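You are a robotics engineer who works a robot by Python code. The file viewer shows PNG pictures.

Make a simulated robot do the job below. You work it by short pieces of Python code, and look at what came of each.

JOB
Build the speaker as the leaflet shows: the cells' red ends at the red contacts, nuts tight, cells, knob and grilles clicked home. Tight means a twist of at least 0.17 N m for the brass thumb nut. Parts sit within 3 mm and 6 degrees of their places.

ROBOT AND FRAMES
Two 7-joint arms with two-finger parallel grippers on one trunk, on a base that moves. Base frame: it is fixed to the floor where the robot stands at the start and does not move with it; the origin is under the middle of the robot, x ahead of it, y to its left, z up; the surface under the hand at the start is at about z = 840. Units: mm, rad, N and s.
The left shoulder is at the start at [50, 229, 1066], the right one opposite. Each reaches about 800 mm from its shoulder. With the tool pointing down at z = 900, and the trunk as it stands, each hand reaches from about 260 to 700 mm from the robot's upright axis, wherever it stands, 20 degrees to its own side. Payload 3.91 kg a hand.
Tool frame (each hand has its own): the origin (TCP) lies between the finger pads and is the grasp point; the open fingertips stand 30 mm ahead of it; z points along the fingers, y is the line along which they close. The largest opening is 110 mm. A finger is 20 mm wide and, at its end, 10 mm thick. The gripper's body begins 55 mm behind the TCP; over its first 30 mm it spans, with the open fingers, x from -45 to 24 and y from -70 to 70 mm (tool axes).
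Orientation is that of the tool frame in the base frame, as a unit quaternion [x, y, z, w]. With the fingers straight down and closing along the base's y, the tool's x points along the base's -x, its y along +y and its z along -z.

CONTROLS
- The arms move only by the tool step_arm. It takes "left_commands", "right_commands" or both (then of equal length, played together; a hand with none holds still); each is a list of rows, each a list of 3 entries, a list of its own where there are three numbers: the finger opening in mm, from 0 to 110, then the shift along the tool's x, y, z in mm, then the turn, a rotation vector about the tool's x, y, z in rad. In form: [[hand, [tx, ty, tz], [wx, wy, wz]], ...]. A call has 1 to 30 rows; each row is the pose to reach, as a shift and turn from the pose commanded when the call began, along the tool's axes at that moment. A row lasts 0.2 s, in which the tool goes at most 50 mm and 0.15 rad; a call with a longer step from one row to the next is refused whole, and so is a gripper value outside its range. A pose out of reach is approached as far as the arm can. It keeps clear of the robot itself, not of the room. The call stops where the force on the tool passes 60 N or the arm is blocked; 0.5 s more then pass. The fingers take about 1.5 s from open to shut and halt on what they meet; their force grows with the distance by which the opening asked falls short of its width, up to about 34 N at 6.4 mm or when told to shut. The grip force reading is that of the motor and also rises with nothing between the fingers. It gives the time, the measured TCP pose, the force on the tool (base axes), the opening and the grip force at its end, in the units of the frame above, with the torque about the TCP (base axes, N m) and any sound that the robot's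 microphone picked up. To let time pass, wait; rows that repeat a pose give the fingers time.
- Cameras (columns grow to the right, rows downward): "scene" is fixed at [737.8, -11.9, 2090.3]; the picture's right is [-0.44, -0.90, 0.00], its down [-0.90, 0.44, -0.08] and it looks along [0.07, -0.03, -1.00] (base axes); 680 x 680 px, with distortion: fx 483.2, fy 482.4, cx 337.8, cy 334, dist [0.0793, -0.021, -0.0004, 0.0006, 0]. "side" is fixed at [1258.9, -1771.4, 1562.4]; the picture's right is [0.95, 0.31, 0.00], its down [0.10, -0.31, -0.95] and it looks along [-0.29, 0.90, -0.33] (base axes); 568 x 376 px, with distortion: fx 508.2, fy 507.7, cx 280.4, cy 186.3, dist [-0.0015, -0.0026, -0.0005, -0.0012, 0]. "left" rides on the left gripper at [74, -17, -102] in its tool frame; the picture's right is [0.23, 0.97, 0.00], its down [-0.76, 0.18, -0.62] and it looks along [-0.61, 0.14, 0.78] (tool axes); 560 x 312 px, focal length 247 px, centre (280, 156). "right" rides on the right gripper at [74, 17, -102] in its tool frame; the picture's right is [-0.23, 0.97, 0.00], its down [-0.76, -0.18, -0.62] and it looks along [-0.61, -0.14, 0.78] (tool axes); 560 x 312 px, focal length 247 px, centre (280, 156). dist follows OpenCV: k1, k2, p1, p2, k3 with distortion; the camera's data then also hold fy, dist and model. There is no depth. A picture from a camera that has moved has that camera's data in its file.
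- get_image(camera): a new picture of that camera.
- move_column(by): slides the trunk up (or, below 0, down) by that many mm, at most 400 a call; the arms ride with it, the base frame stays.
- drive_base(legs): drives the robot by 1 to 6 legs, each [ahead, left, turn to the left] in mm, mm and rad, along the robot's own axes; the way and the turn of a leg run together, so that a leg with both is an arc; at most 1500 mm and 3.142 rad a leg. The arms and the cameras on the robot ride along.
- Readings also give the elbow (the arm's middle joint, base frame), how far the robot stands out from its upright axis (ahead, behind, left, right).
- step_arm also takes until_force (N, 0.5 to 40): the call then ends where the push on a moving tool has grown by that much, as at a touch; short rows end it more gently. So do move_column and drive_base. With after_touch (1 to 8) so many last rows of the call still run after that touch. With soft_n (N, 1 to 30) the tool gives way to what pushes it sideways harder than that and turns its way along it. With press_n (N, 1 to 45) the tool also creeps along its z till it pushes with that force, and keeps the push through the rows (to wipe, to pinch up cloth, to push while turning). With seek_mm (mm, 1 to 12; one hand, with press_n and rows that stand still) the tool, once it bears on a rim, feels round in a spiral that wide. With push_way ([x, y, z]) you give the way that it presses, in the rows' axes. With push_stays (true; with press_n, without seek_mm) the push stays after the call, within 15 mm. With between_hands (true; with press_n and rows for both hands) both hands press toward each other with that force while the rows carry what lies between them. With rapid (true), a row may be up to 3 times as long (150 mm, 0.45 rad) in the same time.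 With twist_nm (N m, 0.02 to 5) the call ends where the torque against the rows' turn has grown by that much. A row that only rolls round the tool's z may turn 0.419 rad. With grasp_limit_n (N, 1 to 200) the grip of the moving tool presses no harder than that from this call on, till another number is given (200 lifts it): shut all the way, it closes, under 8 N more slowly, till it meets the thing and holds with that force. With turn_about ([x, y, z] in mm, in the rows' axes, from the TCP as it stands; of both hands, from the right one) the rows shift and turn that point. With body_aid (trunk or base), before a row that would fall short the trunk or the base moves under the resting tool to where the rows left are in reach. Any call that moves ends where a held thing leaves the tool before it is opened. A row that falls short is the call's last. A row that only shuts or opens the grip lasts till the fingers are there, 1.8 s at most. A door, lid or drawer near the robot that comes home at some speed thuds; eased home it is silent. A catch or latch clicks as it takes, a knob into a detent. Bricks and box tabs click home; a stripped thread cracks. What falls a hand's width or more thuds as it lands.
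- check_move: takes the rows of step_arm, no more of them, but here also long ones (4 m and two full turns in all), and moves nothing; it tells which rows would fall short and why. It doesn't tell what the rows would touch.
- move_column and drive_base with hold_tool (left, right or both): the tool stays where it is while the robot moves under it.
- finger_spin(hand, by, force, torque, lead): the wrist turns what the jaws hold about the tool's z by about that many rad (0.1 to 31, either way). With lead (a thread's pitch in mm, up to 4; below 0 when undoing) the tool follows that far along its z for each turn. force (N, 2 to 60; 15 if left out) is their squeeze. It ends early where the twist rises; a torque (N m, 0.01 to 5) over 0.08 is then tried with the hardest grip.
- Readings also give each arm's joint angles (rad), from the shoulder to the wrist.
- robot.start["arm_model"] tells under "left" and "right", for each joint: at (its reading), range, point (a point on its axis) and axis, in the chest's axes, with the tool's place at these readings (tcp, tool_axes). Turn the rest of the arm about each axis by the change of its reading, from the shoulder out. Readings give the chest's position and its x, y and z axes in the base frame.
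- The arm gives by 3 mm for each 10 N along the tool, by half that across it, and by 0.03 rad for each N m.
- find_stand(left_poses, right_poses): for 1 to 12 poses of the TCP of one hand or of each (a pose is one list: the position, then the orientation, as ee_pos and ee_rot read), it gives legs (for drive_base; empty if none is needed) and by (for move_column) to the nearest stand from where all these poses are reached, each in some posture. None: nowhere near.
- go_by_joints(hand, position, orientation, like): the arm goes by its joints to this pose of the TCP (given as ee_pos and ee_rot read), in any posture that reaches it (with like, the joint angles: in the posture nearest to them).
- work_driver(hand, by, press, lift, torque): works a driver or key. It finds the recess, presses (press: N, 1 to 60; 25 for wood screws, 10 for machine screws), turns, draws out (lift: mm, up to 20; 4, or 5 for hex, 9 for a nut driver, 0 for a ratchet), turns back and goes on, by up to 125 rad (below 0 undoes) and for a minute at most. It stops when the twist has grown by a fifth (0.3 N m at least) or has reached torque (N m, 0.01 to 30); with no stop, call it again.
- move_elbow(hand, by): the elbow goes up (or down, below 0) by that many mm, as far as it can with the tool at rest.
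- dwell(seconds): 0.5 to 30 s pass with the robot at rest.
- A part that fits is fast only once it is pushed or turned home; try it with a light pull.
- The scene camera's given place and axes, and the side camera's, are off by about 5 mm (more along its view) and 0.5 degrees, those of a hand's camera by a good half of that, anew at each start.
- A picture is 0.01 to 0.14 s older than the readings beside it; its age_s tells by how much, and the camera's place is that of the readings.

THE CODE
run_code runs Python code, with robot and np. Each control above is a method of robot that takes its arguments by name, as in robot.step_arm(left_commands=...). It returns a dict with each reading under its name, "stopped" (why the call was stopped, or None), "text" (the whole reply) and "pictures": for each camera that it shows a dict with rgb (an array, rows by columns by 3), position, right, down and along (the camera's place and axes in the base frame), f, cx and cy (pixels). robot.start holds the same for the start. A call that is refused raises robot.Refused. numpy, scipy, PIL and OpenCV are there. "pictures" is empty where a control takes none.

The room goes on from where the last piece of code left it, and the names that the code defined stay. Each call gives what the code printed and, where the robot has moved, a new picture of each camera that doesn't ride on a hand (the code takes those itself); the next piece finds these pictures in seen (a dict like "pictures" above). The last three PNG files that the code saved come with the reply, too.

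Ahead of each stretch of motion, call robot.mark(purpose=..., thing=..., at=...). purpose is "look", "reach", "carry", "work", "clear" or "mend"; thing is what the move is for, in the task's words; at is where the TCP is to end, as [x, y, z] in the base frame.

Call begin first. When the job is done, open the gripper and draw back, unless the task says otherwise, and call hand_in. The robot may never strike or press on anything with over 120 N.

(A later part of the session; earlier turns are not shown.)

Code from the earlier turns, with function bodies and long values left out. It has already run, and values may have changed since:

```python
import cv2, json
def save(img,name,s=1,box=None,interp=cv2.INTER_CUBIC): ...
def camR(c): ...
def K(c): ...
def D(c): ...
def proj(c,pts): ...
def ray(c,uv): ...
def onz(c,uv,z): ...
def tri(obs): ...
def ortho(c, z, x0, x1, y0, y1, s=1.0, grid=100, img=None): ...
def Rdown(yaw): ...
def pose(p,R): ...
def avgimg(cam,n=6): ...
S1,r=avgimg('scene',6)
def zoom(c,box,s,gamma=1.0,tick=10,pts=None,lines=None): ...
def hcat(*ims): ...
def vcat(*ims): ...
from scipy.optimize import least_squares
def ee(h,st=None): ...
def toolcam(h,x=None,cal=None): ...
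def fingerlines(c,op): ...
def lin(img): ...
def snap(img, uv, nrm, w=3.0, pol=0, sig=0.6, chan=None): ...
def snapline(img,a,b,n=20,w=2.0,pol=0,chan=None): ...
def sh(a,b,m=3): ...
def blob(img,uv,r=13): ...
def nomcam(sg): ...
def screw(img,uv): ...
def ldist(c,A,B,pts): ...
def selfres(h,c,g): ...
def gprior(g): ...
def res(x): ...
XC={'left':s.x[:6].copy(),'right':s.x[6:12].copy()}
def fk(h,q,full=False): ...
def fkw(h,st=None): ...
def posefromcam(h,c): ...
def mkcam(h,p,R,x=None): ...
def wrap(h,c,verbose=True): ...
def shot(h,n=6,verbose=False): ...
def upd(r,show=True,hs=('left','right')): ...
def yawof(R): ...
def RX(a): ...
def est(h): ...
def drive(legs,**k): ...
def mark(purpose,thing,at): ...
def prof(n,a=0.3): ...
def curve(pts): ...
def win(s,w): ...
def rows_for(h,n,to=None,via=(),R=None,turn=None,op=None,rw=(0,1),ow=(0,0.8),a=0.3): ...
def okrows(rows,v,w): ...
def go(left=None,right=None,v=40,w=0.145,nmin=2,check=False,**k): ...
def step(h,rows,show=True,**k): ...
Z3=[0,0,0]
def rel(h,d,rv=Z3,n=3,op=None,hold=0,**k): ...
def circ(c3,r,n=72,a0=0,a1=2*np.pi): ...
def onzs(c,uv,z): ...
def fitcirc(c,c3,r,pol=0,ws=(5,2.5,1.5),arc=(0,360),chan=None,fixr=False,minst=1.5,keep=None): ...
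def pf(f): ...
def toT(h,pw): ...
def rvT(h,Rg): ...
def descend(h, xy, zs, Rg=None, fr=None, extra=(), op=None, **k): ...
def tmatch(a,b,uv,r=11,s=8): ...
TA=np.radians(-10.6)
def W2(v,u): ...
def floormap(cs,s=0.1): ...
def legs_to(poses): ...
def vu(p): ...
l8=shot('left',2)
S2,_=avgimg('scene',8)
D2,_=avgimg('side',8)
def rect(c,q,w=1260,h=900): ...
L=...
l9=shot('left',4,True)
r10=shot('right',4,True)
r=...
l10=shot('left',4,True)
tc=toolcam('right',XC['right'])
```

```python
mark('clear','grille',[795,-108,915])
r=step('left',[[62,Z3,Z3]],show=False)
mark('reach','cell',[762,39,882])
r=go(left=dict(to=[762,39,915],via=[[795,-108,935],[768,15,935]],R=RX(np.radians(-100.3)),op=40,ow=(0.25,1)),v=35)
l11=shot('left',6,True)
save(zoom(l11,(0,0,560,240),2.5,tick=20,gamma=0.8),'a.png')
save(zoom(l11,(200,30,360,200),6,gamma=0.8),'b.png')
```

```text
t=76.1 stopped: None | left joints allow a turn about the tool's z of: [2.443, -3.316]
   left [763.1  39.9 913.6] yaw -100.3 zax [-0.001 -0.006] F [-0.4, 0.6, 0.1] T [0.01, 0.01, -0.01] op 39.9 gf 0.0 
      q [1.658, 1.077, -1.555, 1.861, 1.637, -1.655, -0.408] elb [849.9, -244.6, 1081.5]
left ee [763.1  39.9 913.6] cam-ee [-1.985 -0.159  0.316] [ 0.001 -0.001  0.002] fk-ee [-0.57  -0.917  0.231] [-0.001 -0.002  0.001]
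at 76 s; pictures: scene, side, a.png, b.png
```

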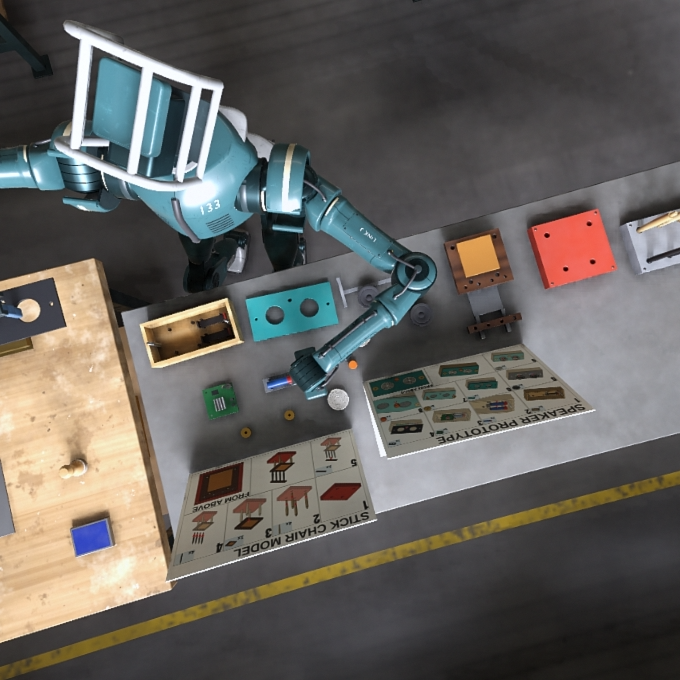

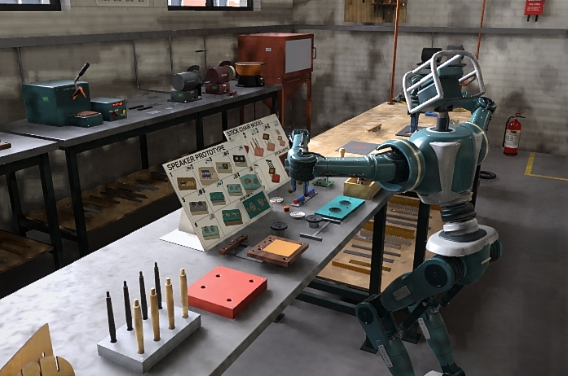

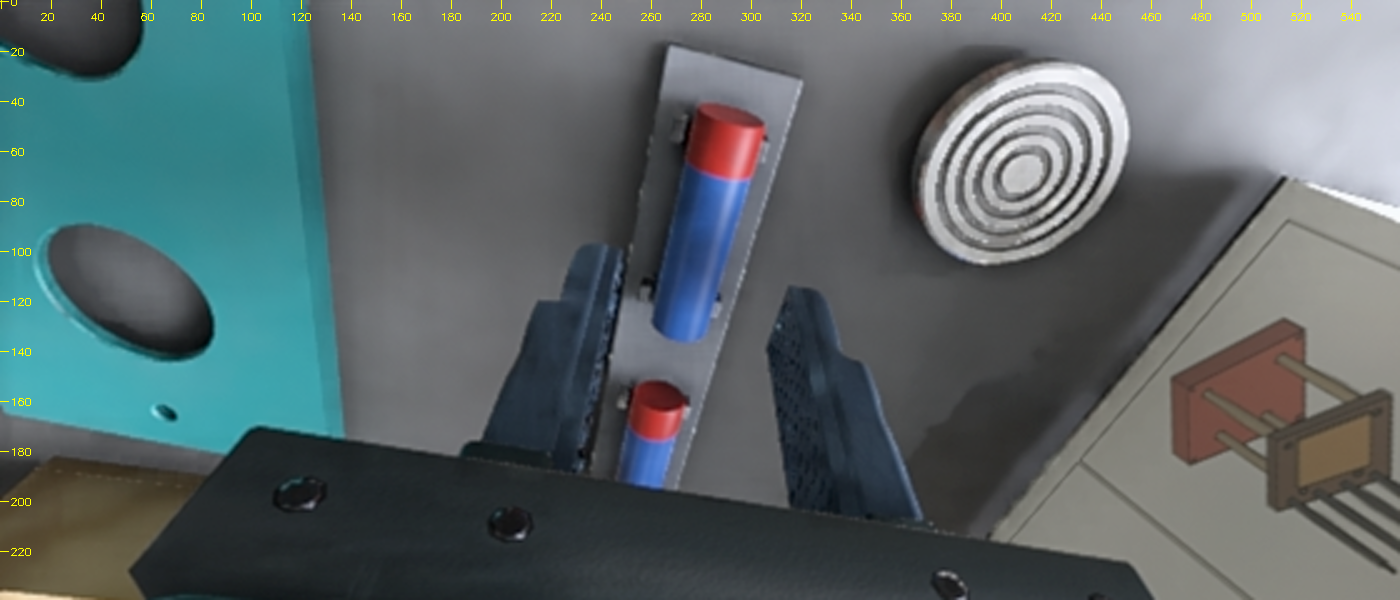

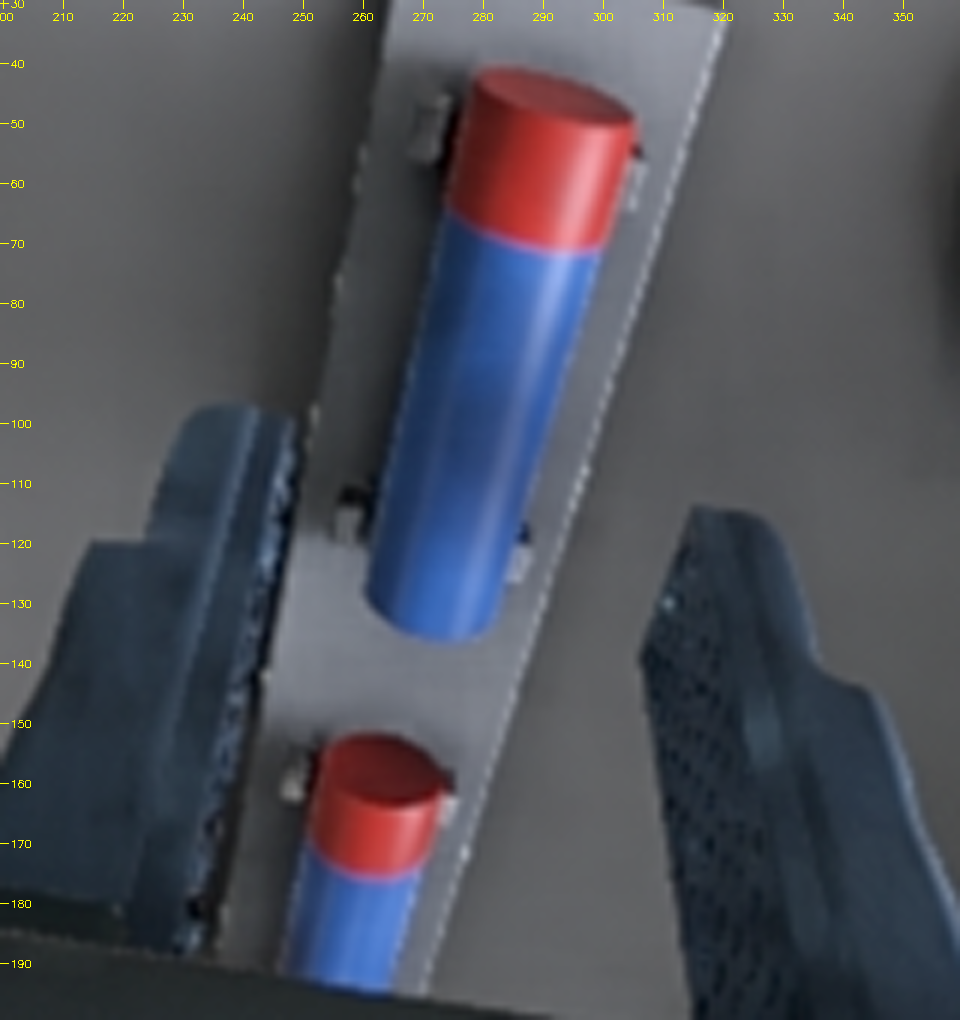

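```python
def fitmodel(cams,model,x0,free,ws=(4,2,1.5),prior=None,minst=1.5,keep=None,sc=0.4):
    # model(x,cam) -> list of (Nx3 points, pol, chan)
    x=np.array(x0,float); free=list(free)
    for w in ws:
        obs=[]
        for ci,c in enumerate(cams):
            for j,(Pw,pol,chan) in enumerate(model(x,c)):
                uv=proj(c,Pw); t=np.gradient(uv,axis=0); t/=np.linalg.norm(t,axis=1)[:,None]+1e-9; nr=np.c_[t[:,1],-t[:,0]]
                ok=(uv[:,0]>2)&(uv[:,1]>2)&(uv[:,0]<c['rgb'].shape[1]-3)&(uv[:,1]<c['rgb'].shape[0]-3)
                if 'mask' in c:
                    ii=np.clip(np.round(uv).astype(int),0,[559,311]); ok&=c['mask'][ii[:,1],ii[:,0]]>0
                if keep is not None: ok&=keep(uv,ci)
                if ok.sum()==0: continue
                o,s=snap(c['rgb'],uv,nr,w,pol,chan=chan); ok&=s>minst
                obs.append((ci,j,ok,(uv+o[:,None]*nr)[ok],nr[ok]))
        def rs(y):
            xx=x.copy(); xx[free]=y; Ms=[model(xx,c) for c in cams]
            out=[((proj(cams[ci],Ms[ci][j][0][ok])-q)*nr).sum(1) for ci,j,ok,q,nr in obs if ok.any()]
            if prior is not None: out.append(np.atleast_1d(prior(xx)))
            return np.concatenate(out)
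        f=least_squares(rs,x[free],loss='cauchy',f_scale=sc); x[free]=f.x
    return x,np.median(np.abs(f.fun)),len(f.fun)
def mlines(c,model,x): return [proj(c,m[0]) for m in model(x,c)]
def seg(a,b,n=12): return np.array(a,float)+np.linspace(0,1,n)[:,None]*(np.array(b,float)-np.array(a,float))
def handmask(h,op,extra=()):
    tc=toolcam(h,XC[h]); m=np.full((312,560),255,np.uint8)
    def hull(pts): cv2.fillConvexPoly(m,cv2.convexHull(np.clip(proj(tc,pts),-3000,3000).astype(np.int32)),0)
    for sy in (-1,1):
        hull([[x,sy*(op/2+t),z] for x in(-11,11) for t in (-1,11) for z in (0,31.5)])
        hull([[x,sy*(op/2+t),z] for x in(-11,12) for t in (-1,16.5) for z in (-55,4)])
    hull([[24,-70,-53.5],[24,70,-53.5],[24,-70,-72],[24,70,-72]]); m[245:]=0
    for e in extra: hull(e)
    return m
def masked(c,extra=()):
    c['mask']=handmask(c['h'],c['st'][c['h']+'_opening'],extra); return c
def cellmodel(x,c):
    cen=x[:3]; yaw,pit,r,Ln=x[3:7]
    a=np.array([np.cos(yaw)*np.cos(pit),np.sin(yaw)*np.cos(pit),np.sin(pit)])  # toward the red end
    d=np.array(c['position'])-cen; d-=a*(d@a); D_=np.linalg.norm(d); e1=d/D_; e2=np.cross(a,e1); th=np.arccos(r/D_)
    ring=lambda t,ang:cen+a*t+r*(np.cos(ang)[:,None]*e1+np.sin(ang)[:,None]*e2)
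    RB=(1,-0.5,-0.5); BL=(-0.7,-0.3,1); out=[]
    for sg in (-1,1):
        o=r*(np.cos(th)*e1+sg*np.sin(th)*e2)
        out.append((seg(cen+o-a*(Ln/2-2),cen+o+a*(Ln/2-15),16),0,BL)); out.append((seg(cen+o+a*(Ln/2-10),cen+o+a*(Ln/2-1),6),0,RB))
    out.append((ring(Ln/2,np.linspace(th+.3,2*np.pi-th-.3,14)),0,RB)); out.append((ring(-Ln/2,np.linspace(-th+.3,th-.3,14)),0,BL))
    out.append((ring(Ln/2-x[7],np.linspace(-th+.3,th-.3,14)),0,(1,0,-1)))
    return out
masked(l11)
xa,mad,n=fitmodel([l11],cellmodel,[763,39,854,np.radians(-100),0,9,65,13],[0,1,2,3,5,7],ws=(6,4,2,1.5)); print(xa,np.degrees(xa[3]),mad,n)
print('rack corners',onz(l11,(267.5,18),842),onz(l11,(321,32.5),842),onz(l9,(366,103),842),onz(l9,(364.5,123),842))
print('red/blue top',tri([(l11,(288,70.7)),(l9,(353.3,120))]))
save(hcat(zoom(l11,(230,30,330,150),6,lines=mlines(l11,cellmodel,xa)),zoom(l9,(320,90,420,170),6,lines=mlines(l9,cellmodel,xa))),'a.png')
save(zoom(l9,(0,0,230,105),6,gamma=0.6),'b.png')
```

```text
[762.146  40.851 842.647  -1.759   0.      9.552  65.     10.805] -100.76688556640934 0.1308200600421074 78
rack corners [772.466  -9.5   842.   ] [737.433  -2.737 842.   ] [770.41  -10.906 842.   ] [734.544  -4.366 842.   ]
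red/blue top (array([758.775,  15.587, 861.857]), [array([-0.7, -1.2]), array([-0.3,  0.5])])
at 76 s; pictures: a.png, b.png
```

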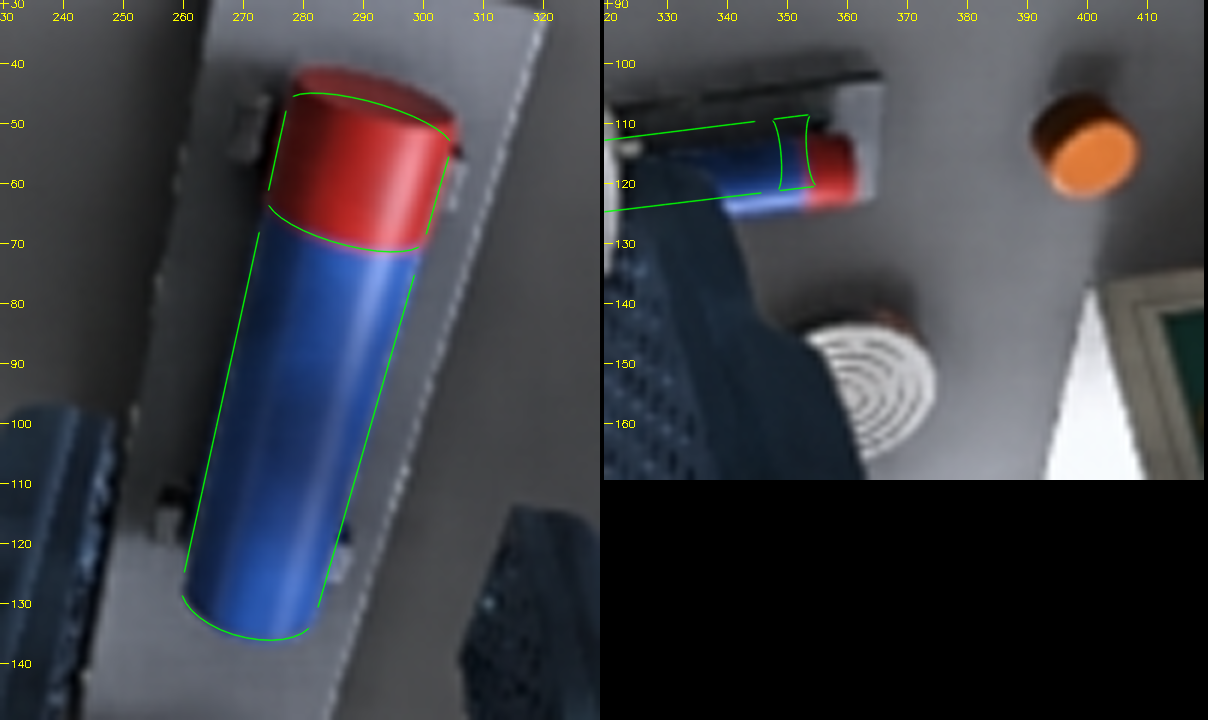

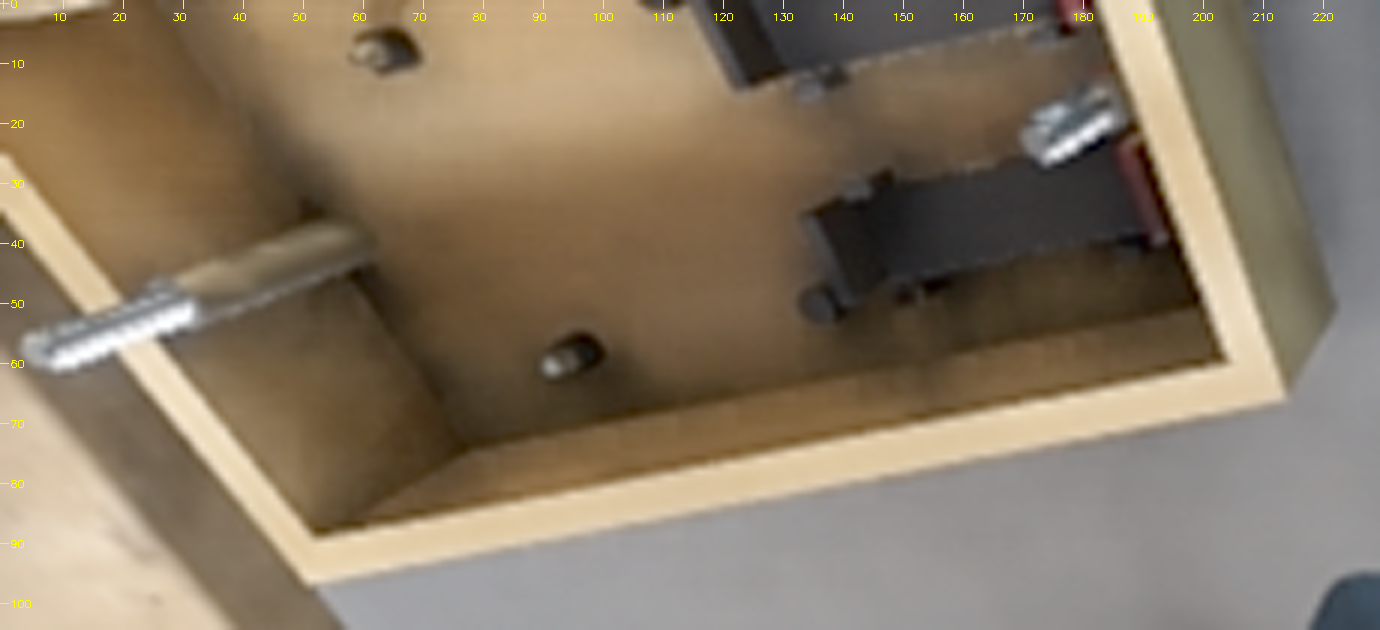

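```python
A=onz(l11,(291,41.6),843.8);B=onz(l11,(272,136.3),861.8); print(A,B,np.linalg.norm((A-B)[:2]))
xa,mad,n=fitmodel([l11],cellmodel,[*((A+B)/2),np.radians(-100.7),0,9,np.linalg.norm((A-B)[:2]),12],[0,1,2,3,6,7],ws=(2,1.5,1.5)); print(xa,np.degrees(xa[3]),mad,n)
def CF(x,P_):
    # case frame: a along the case toward the board end, b toward the front, z absolute
    P_=np.atleast_2d(np.array(P_,float)); u=np.array([np.cos(x[2]),np.sin(x[2])]); v=np.array([u[1],-u[0]])
    return np.c_[np.array(x[:2])+P_[:,:1]*u+P_[:,1:2]*v,P_[:,2]]
def toCF(x,p):
    u=np.array([np.cos(x[2]),np.sin(x[2])]); v=np.array([u[1],-u[0]]); d=np.array(p[:2])-x[:2]; return np.array([d@u,d@v,p[2]])
def rectsegs(x,a,b,z,pol,m=4,chan=None):
    q=np.array([[-a,-b,z],[a,-b,z],[a,b,z],[-a,b,z],[-a,-b,z]],float); out=[]
    for i in range(4):
        A,B=sh(q[i],q[i+1],m); out.append((CF(x,seg(A,B,40 if i%2==0 else 20)),pol,chan))
    return out
def casemodel(x,c):
    return rectsegs(x,x[4],x[5],x[3],-1)+rectsegs(x,x[4]-x[6],x[5]-x[6],x[3],1)
xs,mad,n=fitmodel([S2],casemodel,[980,274,np.radians(81),895,110,55,8],[0,1,2,3,5,6],ws=(3,2,1.2)); print('scene',xs,np.degrees(xs[2]),mad,n)
masked(l9)
xl,mad,n=fitmodel([l9],casemodel,xs,[0,1,2,3,6],ws=(4,2,1.2),keep=lambda uv,ci:uv[:,1]>10); print('l9',xl,np.degrees(xl[2]),mad,n)
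for n,a,b in [('far stud top',(6.5,57.5),(148.3,343.2)),('near stud top',(173,23.5),(224,320)),('peg back far',(91.5,60.5),(175.6,352)),('peg front far',(60,8),(168.7,328.7)),('case corner',(51,96.3),(151.5,367.5)),('case corner2',(213.7,66),(238.8,342)),('case foot',(222.3,50.5),(244,341.5))]:
    p,e=tri([(l9,a),(S2,b)]); print(n,p,toCF(xs,p),e)
save(hcat(zoom(l11,(230,30,330,150),5,lines=mlines(l11,cellmodel,xa)),zoom(S2,(135,290,250,372),7,gamma=0.7,lines=mlines(S2,casemodel,xs))),'a.png')
def caseortho(c,x,z,s=4,gamma=0.6,A=125,B=70,grid=10,a0=0,b0=0):
    a=np.arange(a0-A,a0+A,1/s); b=np.arange(b0-B,b0+B,1/s); AA,BB=np.meshgrid(a,b)
    uv=proj(c,CF(x,np.c_[AA.ravel(),BB.ravel(),np.full(AA.size,z)])).astype(np.float32)
    im=cv2.remap((255*(c['rgb']/255.)**gamma).astype(np.uint8),uv[:,0].reshape(AA.shape),uv[:,1].reshape(AA.shape),cv2.INTER_CUBIC)
    ov=im.copy()
    for t in np.arange(np.ceil((a0-A)/grid)*grid,a0+A,grid):
        u=int(round((t-a0+A)*s)); cv2.line(ov,(u,0),(u,im.shape[0]),(0,255,255),1)
    for t in np.arange(np.ceil((b0-B)/grid)*grid,b0+B,grid):
        v=int(round((t-b0+B)*s)); cv2.line(ov,(0,v),(im.shape[1],v),(0,255,255),1)
    im=cv2.addWeighted(ov,0.18,im,0.82,0)
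    for t in np.arange(np.ceil((a0-A)/grid)*grid,a0+A,grid): cv2.putText(im,'%d'%t,(int((t-a0+A)*s)-10,12),0,0.35,(255,255,0),1)
    for t in np.arange(np.ceil((b0-B)/grid)*grid,b0+B,grid): cv2.putText(im,'%d'%t,(2,int((t-b0+B)*s)+4),0,0.35,(255,255,0),1)
    return im
save(vcat(caseortho(S2,xs,849),caseortho(l9,xl,849)),'b.png')
```

```text
[756.683   3.277 843.8  ] [767.05   66.761 861.8  ] 64.32550625813428
[762.119  35.02  852.754  -1.759   0.      9.     63.906  12.852] -100.80981002668497 0.12096925309400655 84
scene [974.979 271.443   1.422 910.818 110.     53.742   8.811] 81.45632467835951 0.08887955548379926 185
l9 [974.936 270.075   1.388 906.865 110.     53.742   8.6  ] 79.53237269362016 0.38628600028781623 47
far stud top [997.902 366.772 918.931] [ 97.676   8.506 918.931] [array([-1.6, -1. ]), array([0.4, 0.4])]
near stud top [969.086 179.053 919.785] [-92.24    7.899 919.785] [array([-3.6, -1.5]), array([1.3, 0.5])]
peg back far [962.115 335.617 853.296] [ 61.55  -22.255 853.296] [array([-1.4, -0.8]), array([0.6, 0.4])]
peg front far [1024.451  328.338  847.403] [ 63.613  40.471 847.403] [array([-2.2, -1.8]), array([0.6, 0.7])]
case corner [945.469 392.929 889.92 ] [115.754 -47.231 889.92 ] [array([-2.3, -1. ]), array([0.8, 0.7])]
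case corner2 [910.285 173.643 887.137] [-106.326  -49.446  887.137] [array([-3.3, -0.3]), array([1.6, 0.1])]
case foot [913.351 169.441 837.366] [-110.026  -45.79   837.366] [array([-2.3, -0.1]), array([ 1.2, -0. ])]
at 76 s; pictures: a.png, b.png
```

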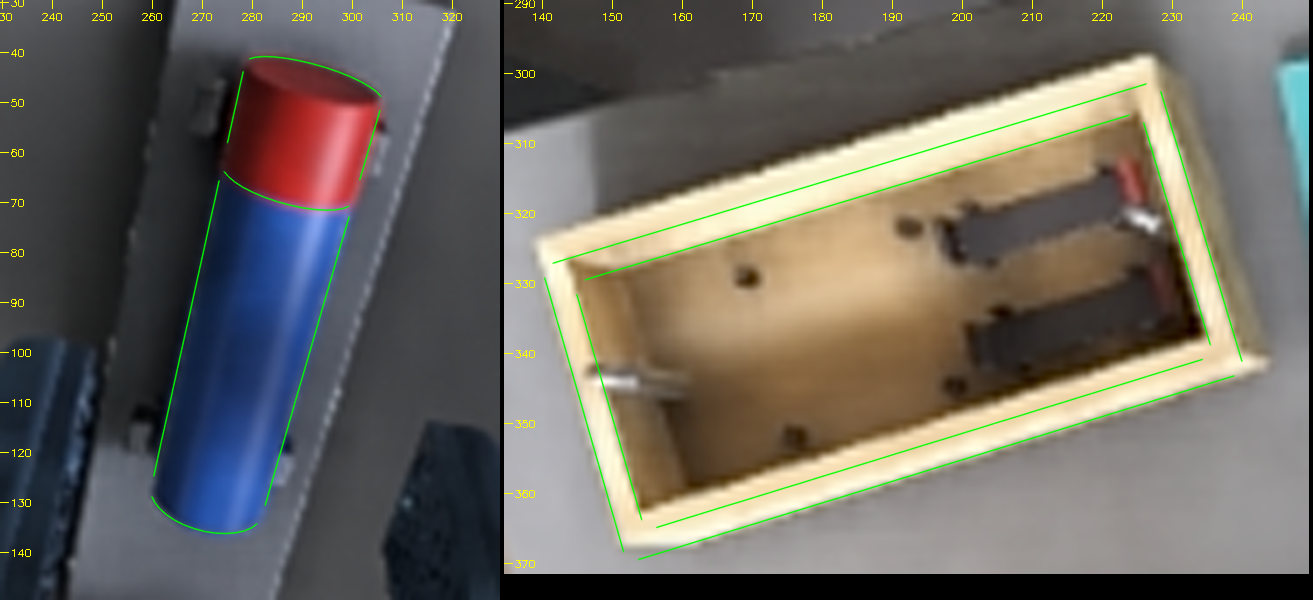

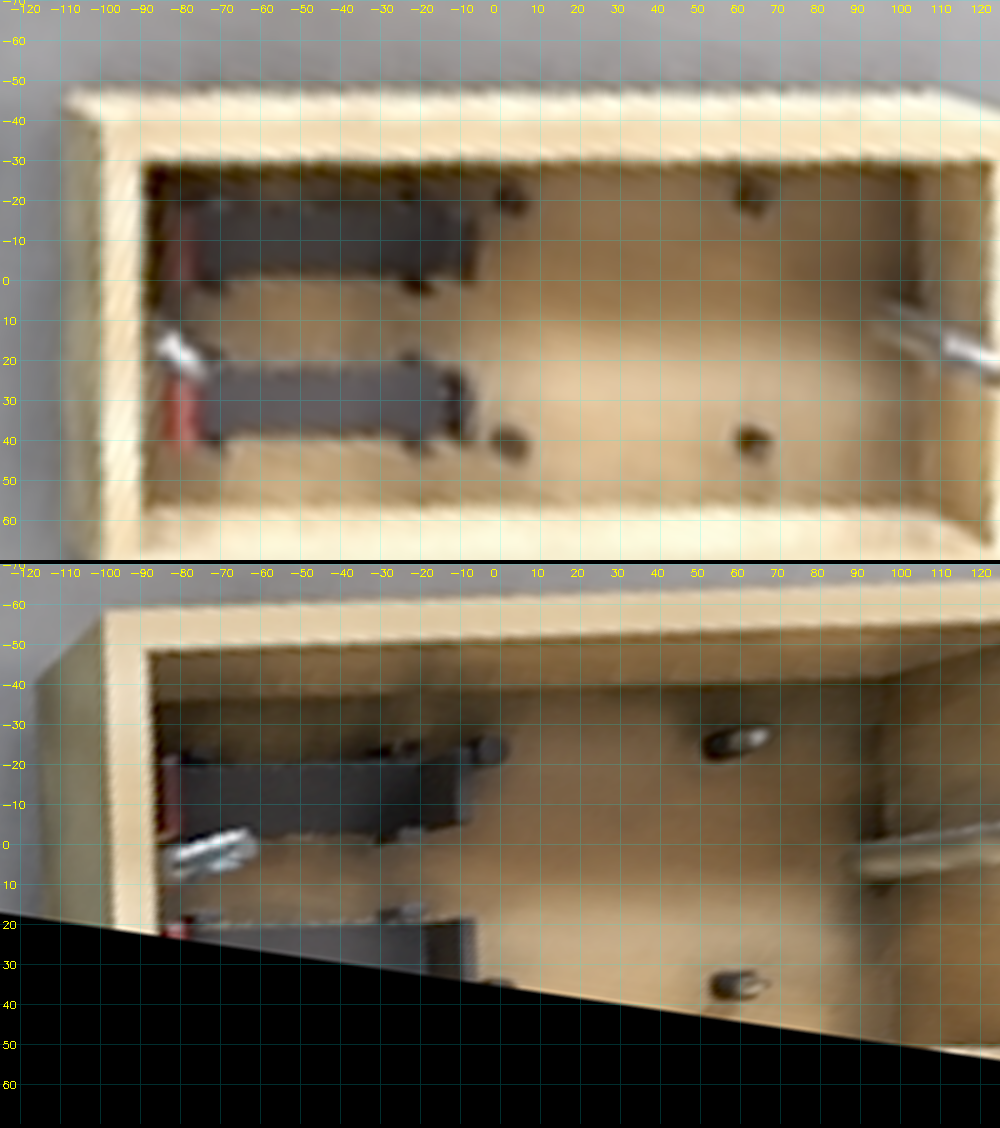

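```python
for z in (888,890,892,894):
    A=onz(l9,(51,96.3),z);B=onz(l9,(213.7,66),z); print(z,A,B,np.linalg.norm(A-B),np.degrees(np.arctan2(*(A-B)[1::-1])))
print(onz(l9,(222.3,50.5),840.3))
r=descend('left',xa[:2],[908,898,888,881,877.7],RX(xa[3]),op=32,until_force=5)
l12=masked(shot('left',3))
xb,mad,n=fitmodel([l12],cellmodel,xa,[0,1,2,3],ws=(3,1.5,1.5)); print(xb,np.degrees(xb[3]),mad,n,toT('left',xb[:3]))
if r['stopped'] is None and np.linalg.norm(xb[:2]-l12['p'][:2])<3 and mad<0.3:
    r=step('left',[[8,Z3,Z3]],grasp_limit_n=200)
    l13=masked(shot('left',6))
    xc,mad,n=fitmodel([l13],cellmodel,xb,[0,1,2,3],ws=(3,1.5,1.5)); print(xc,np.degrees(xc[3]),mad,n,toT('left',xc[:3]))
    save(hcat(zoom(l12,(220,50,340,190),5,lines=mlines(l12,cellmodel,xb)),zoom(l13,(220,50,340,190),5,lines=mlines(l13,cellmodel,xc))),'a.png')
else: save(l12['rgb'],'a.png',2)
```

```text
888 [943.126 393.425 888.   ] [908.88  169.694 888.   ] 226.33710246450104 81.2974765565832
890 [943.368 391.244 890.   ] [909.346 168.977 890.   ] 224.85608139701984 81.29747655658322
892 [943.609 389.064 892.   ] [909.811 168.26  892.   ] 223.37506032953863 81.2974765565832
894 [943.85  386.883 894.   ] [910.277 167.544 894.   ] 221.89403926205745 81.29747655658319
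[912.737 165.567 840.3  ]
t=78.0 stopped: None | left joints allow a turn about the tool's z of: [2.443, -3.316]
   left [761.5  34.1 877.5] yaw -100.7 zax [-0.003  0.003] F [-0.1, 0.1, -0.1] T [-0.03, -0.02, -0.02] op 31.5 gf 0.1 
      q [1.585, 1.103, -1.576, 1.878, 1.578, -1.571, -0.428] elb [852.8, -254.3, 1066.9]
[761.579  34.336 851.765  -1.76    0.      9.     63.906  12.852] -100.8579197895055 0.13343380386186202 82 [-0.181 -0.113 25.735]
t=78.5 stopped: None | left joints allow a turn about the tool's z of: [2.443, -3.316]
   left [761.7  34.  877.5] yaw -100.7 zax [-0.003  0.003] F [0.3, -1.2, 0.1] T [-0.05, -0.07, 0.0] op 16.8 gf 31.9 
      q [1.585, 1.103, -1.576, 1.878, 1.578, -1.571, -0.428] elb [852.8, -254.3, 1066.9]
[761.518  34.207 852.652  -1.761   0.      9.     63.906  12.852] -100.91714051544419 0.12153189679151968 51 [-0.106  0.141 24.849]
at 79 s; pictures: scene, side, a.png
```

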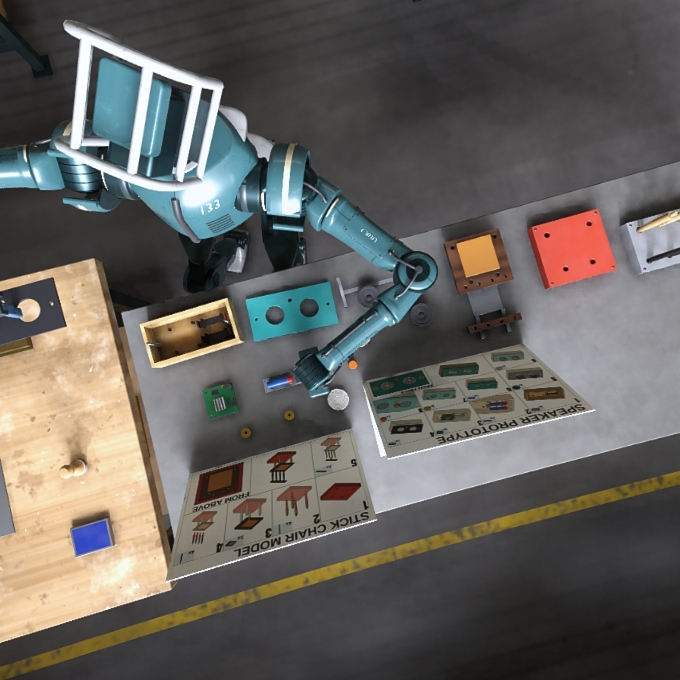

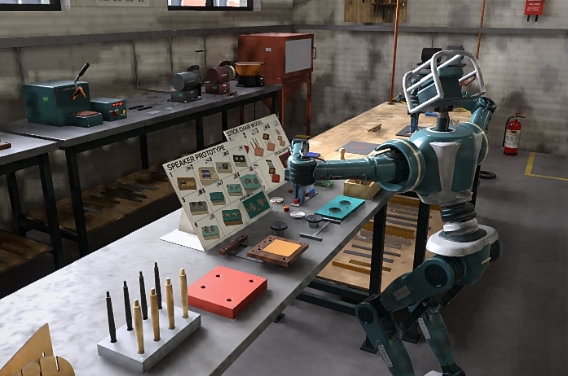

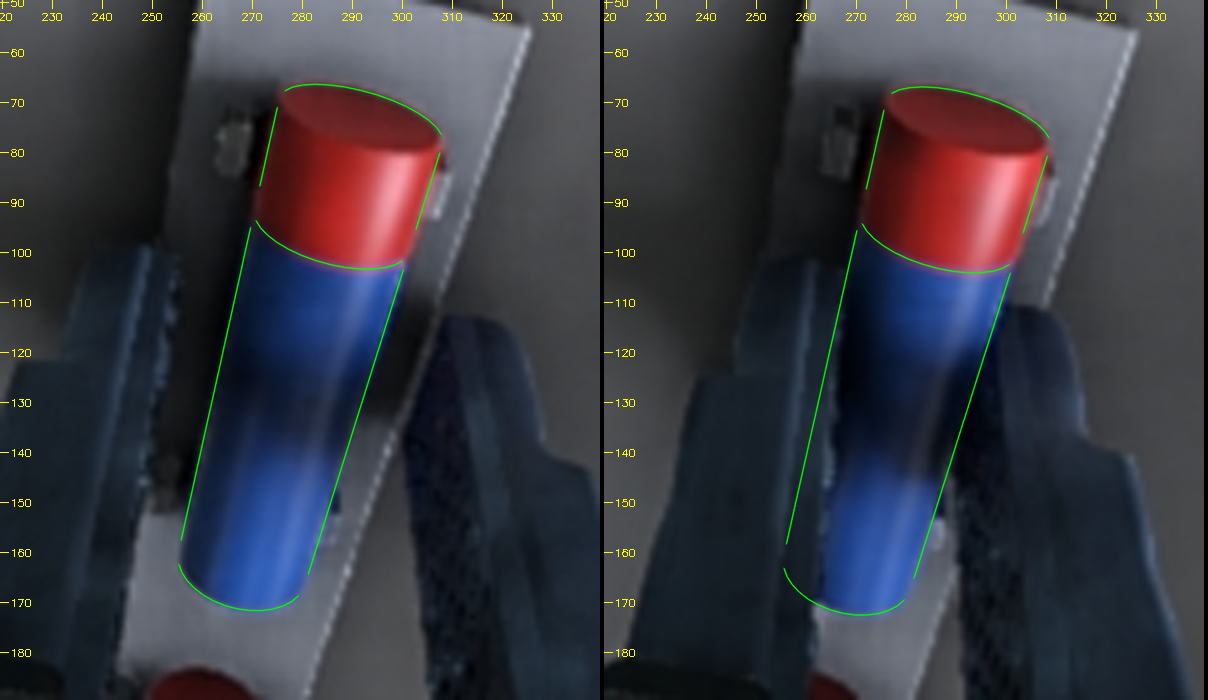

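```python
CASE=np.array([981.8,267.5,np.radians(81.3),896,110,55,8.])
tgt=CF(CASE,[-47,-20.5,945])[0]
mark('carry','cell',[tgt[0],tgt[1],883])
r=go(left=dict(to=tgt,via=[[762,35,985],[tgt[0]-8,tgt[1]-5,990]],R=RX(CASE[2]-np.pi),rw=(0.2,0.9)),v=38)
l14=masked(shot('left',8,True))
print([tmatch(l13,l14,uv) for uv in [(288,95),(292,78)]])
save(zoom(l14,(130,0,450,230),4,gamma=0.65,tick=20,lines=mlines(l14,casemodel,CASE)),'a.png')
```

```text
t=81.4 stopped: None | left joints allow a turn about the tool's z of: [3.316, -3.316]
   left [954.5 223.3 946.9] yaw -98.8 zax [-0.002  0.006] F [0.5, 0.0, 0.1] T [-0.01, 0.01, 0.0] op 16.7 gf 31.6 
      q [1.742, 0.417, -1.524, 1.93, 1.756, -1.621, 0.353] elb [827.4, -47.7, 1115.6]
left ee [954.5 223.3 946.9] cam-ee [ 0.742 -0.197  0.269] [-0.001  0.     0.002] fk-ee [ 0.623  0.048 -1.351] [-0.002 -0.002  0.   ]
[(array([0.5 , 0.75]), 0.98820960521698), (array([-0.25,  0.25]), 0.8769283294677734)]
at 81 s; pictures: scene, side, a.png
```

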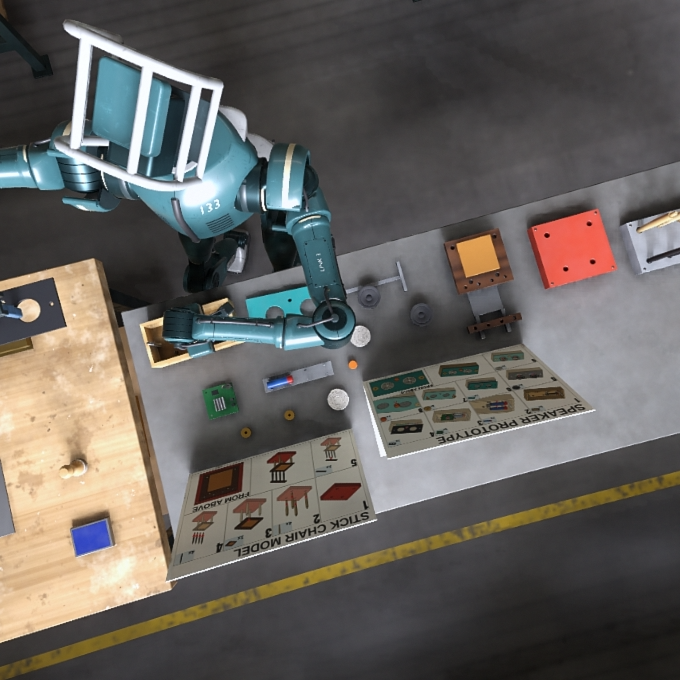

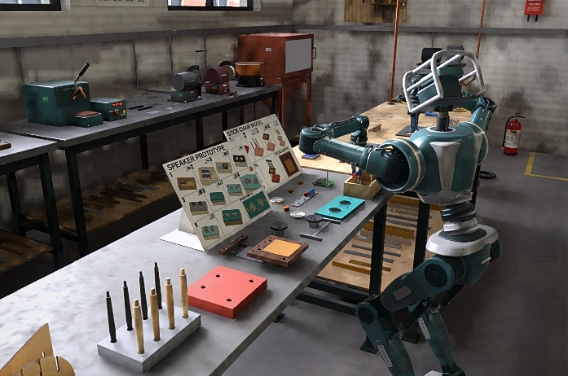

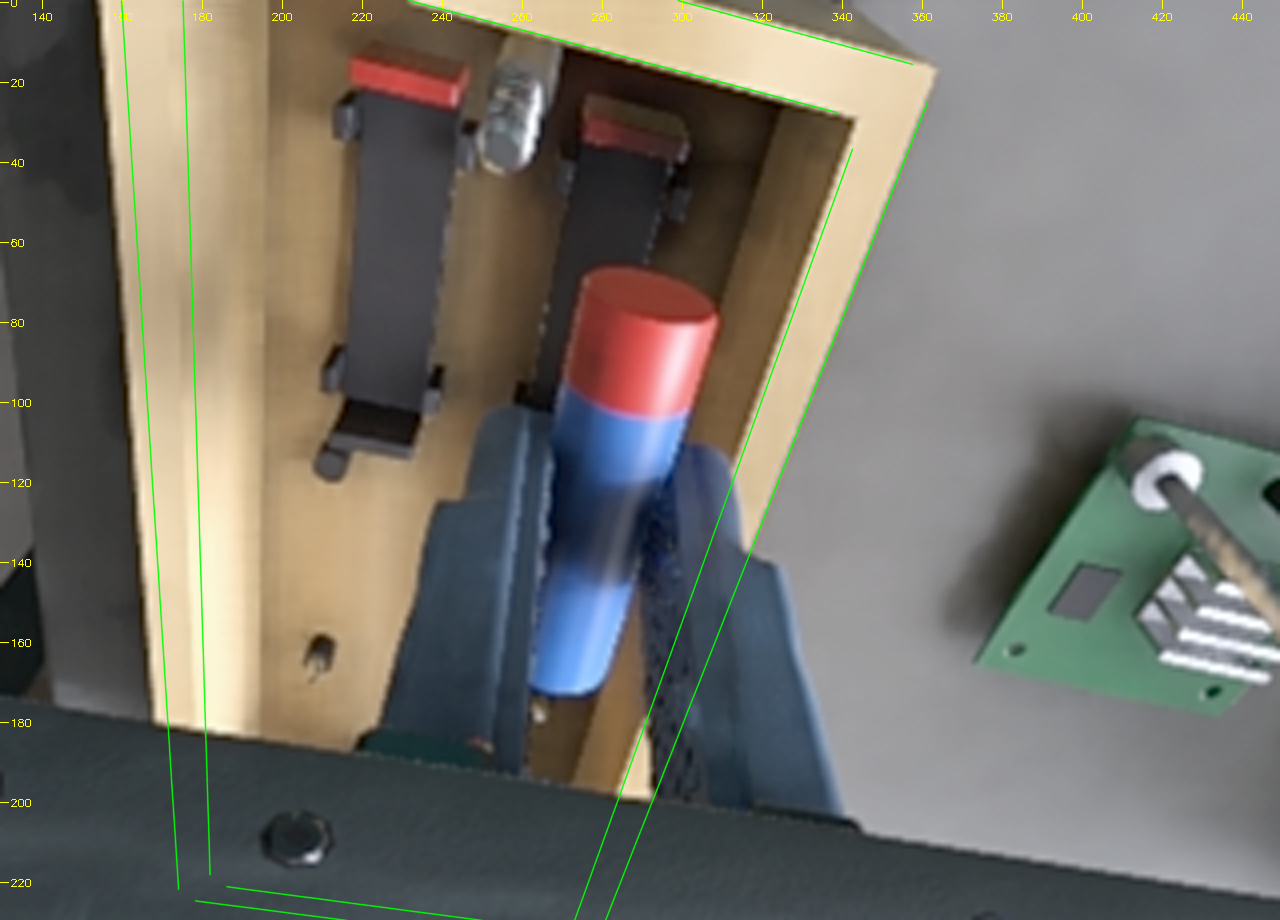

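```python
save(zoom(l14,(195,0,315,125),9,gamma=0.55,tick=5),'a.png')
save(zoom(l9,(100,0,225,75),10,gamma=0.5,tick=5),'b.png')
save(zoom(l14,(365,90,520,200),8,gamma=0.8,tick=10),'c.png')
```

```text
at 81 s; pictures: a.png, b.png, c.png
```

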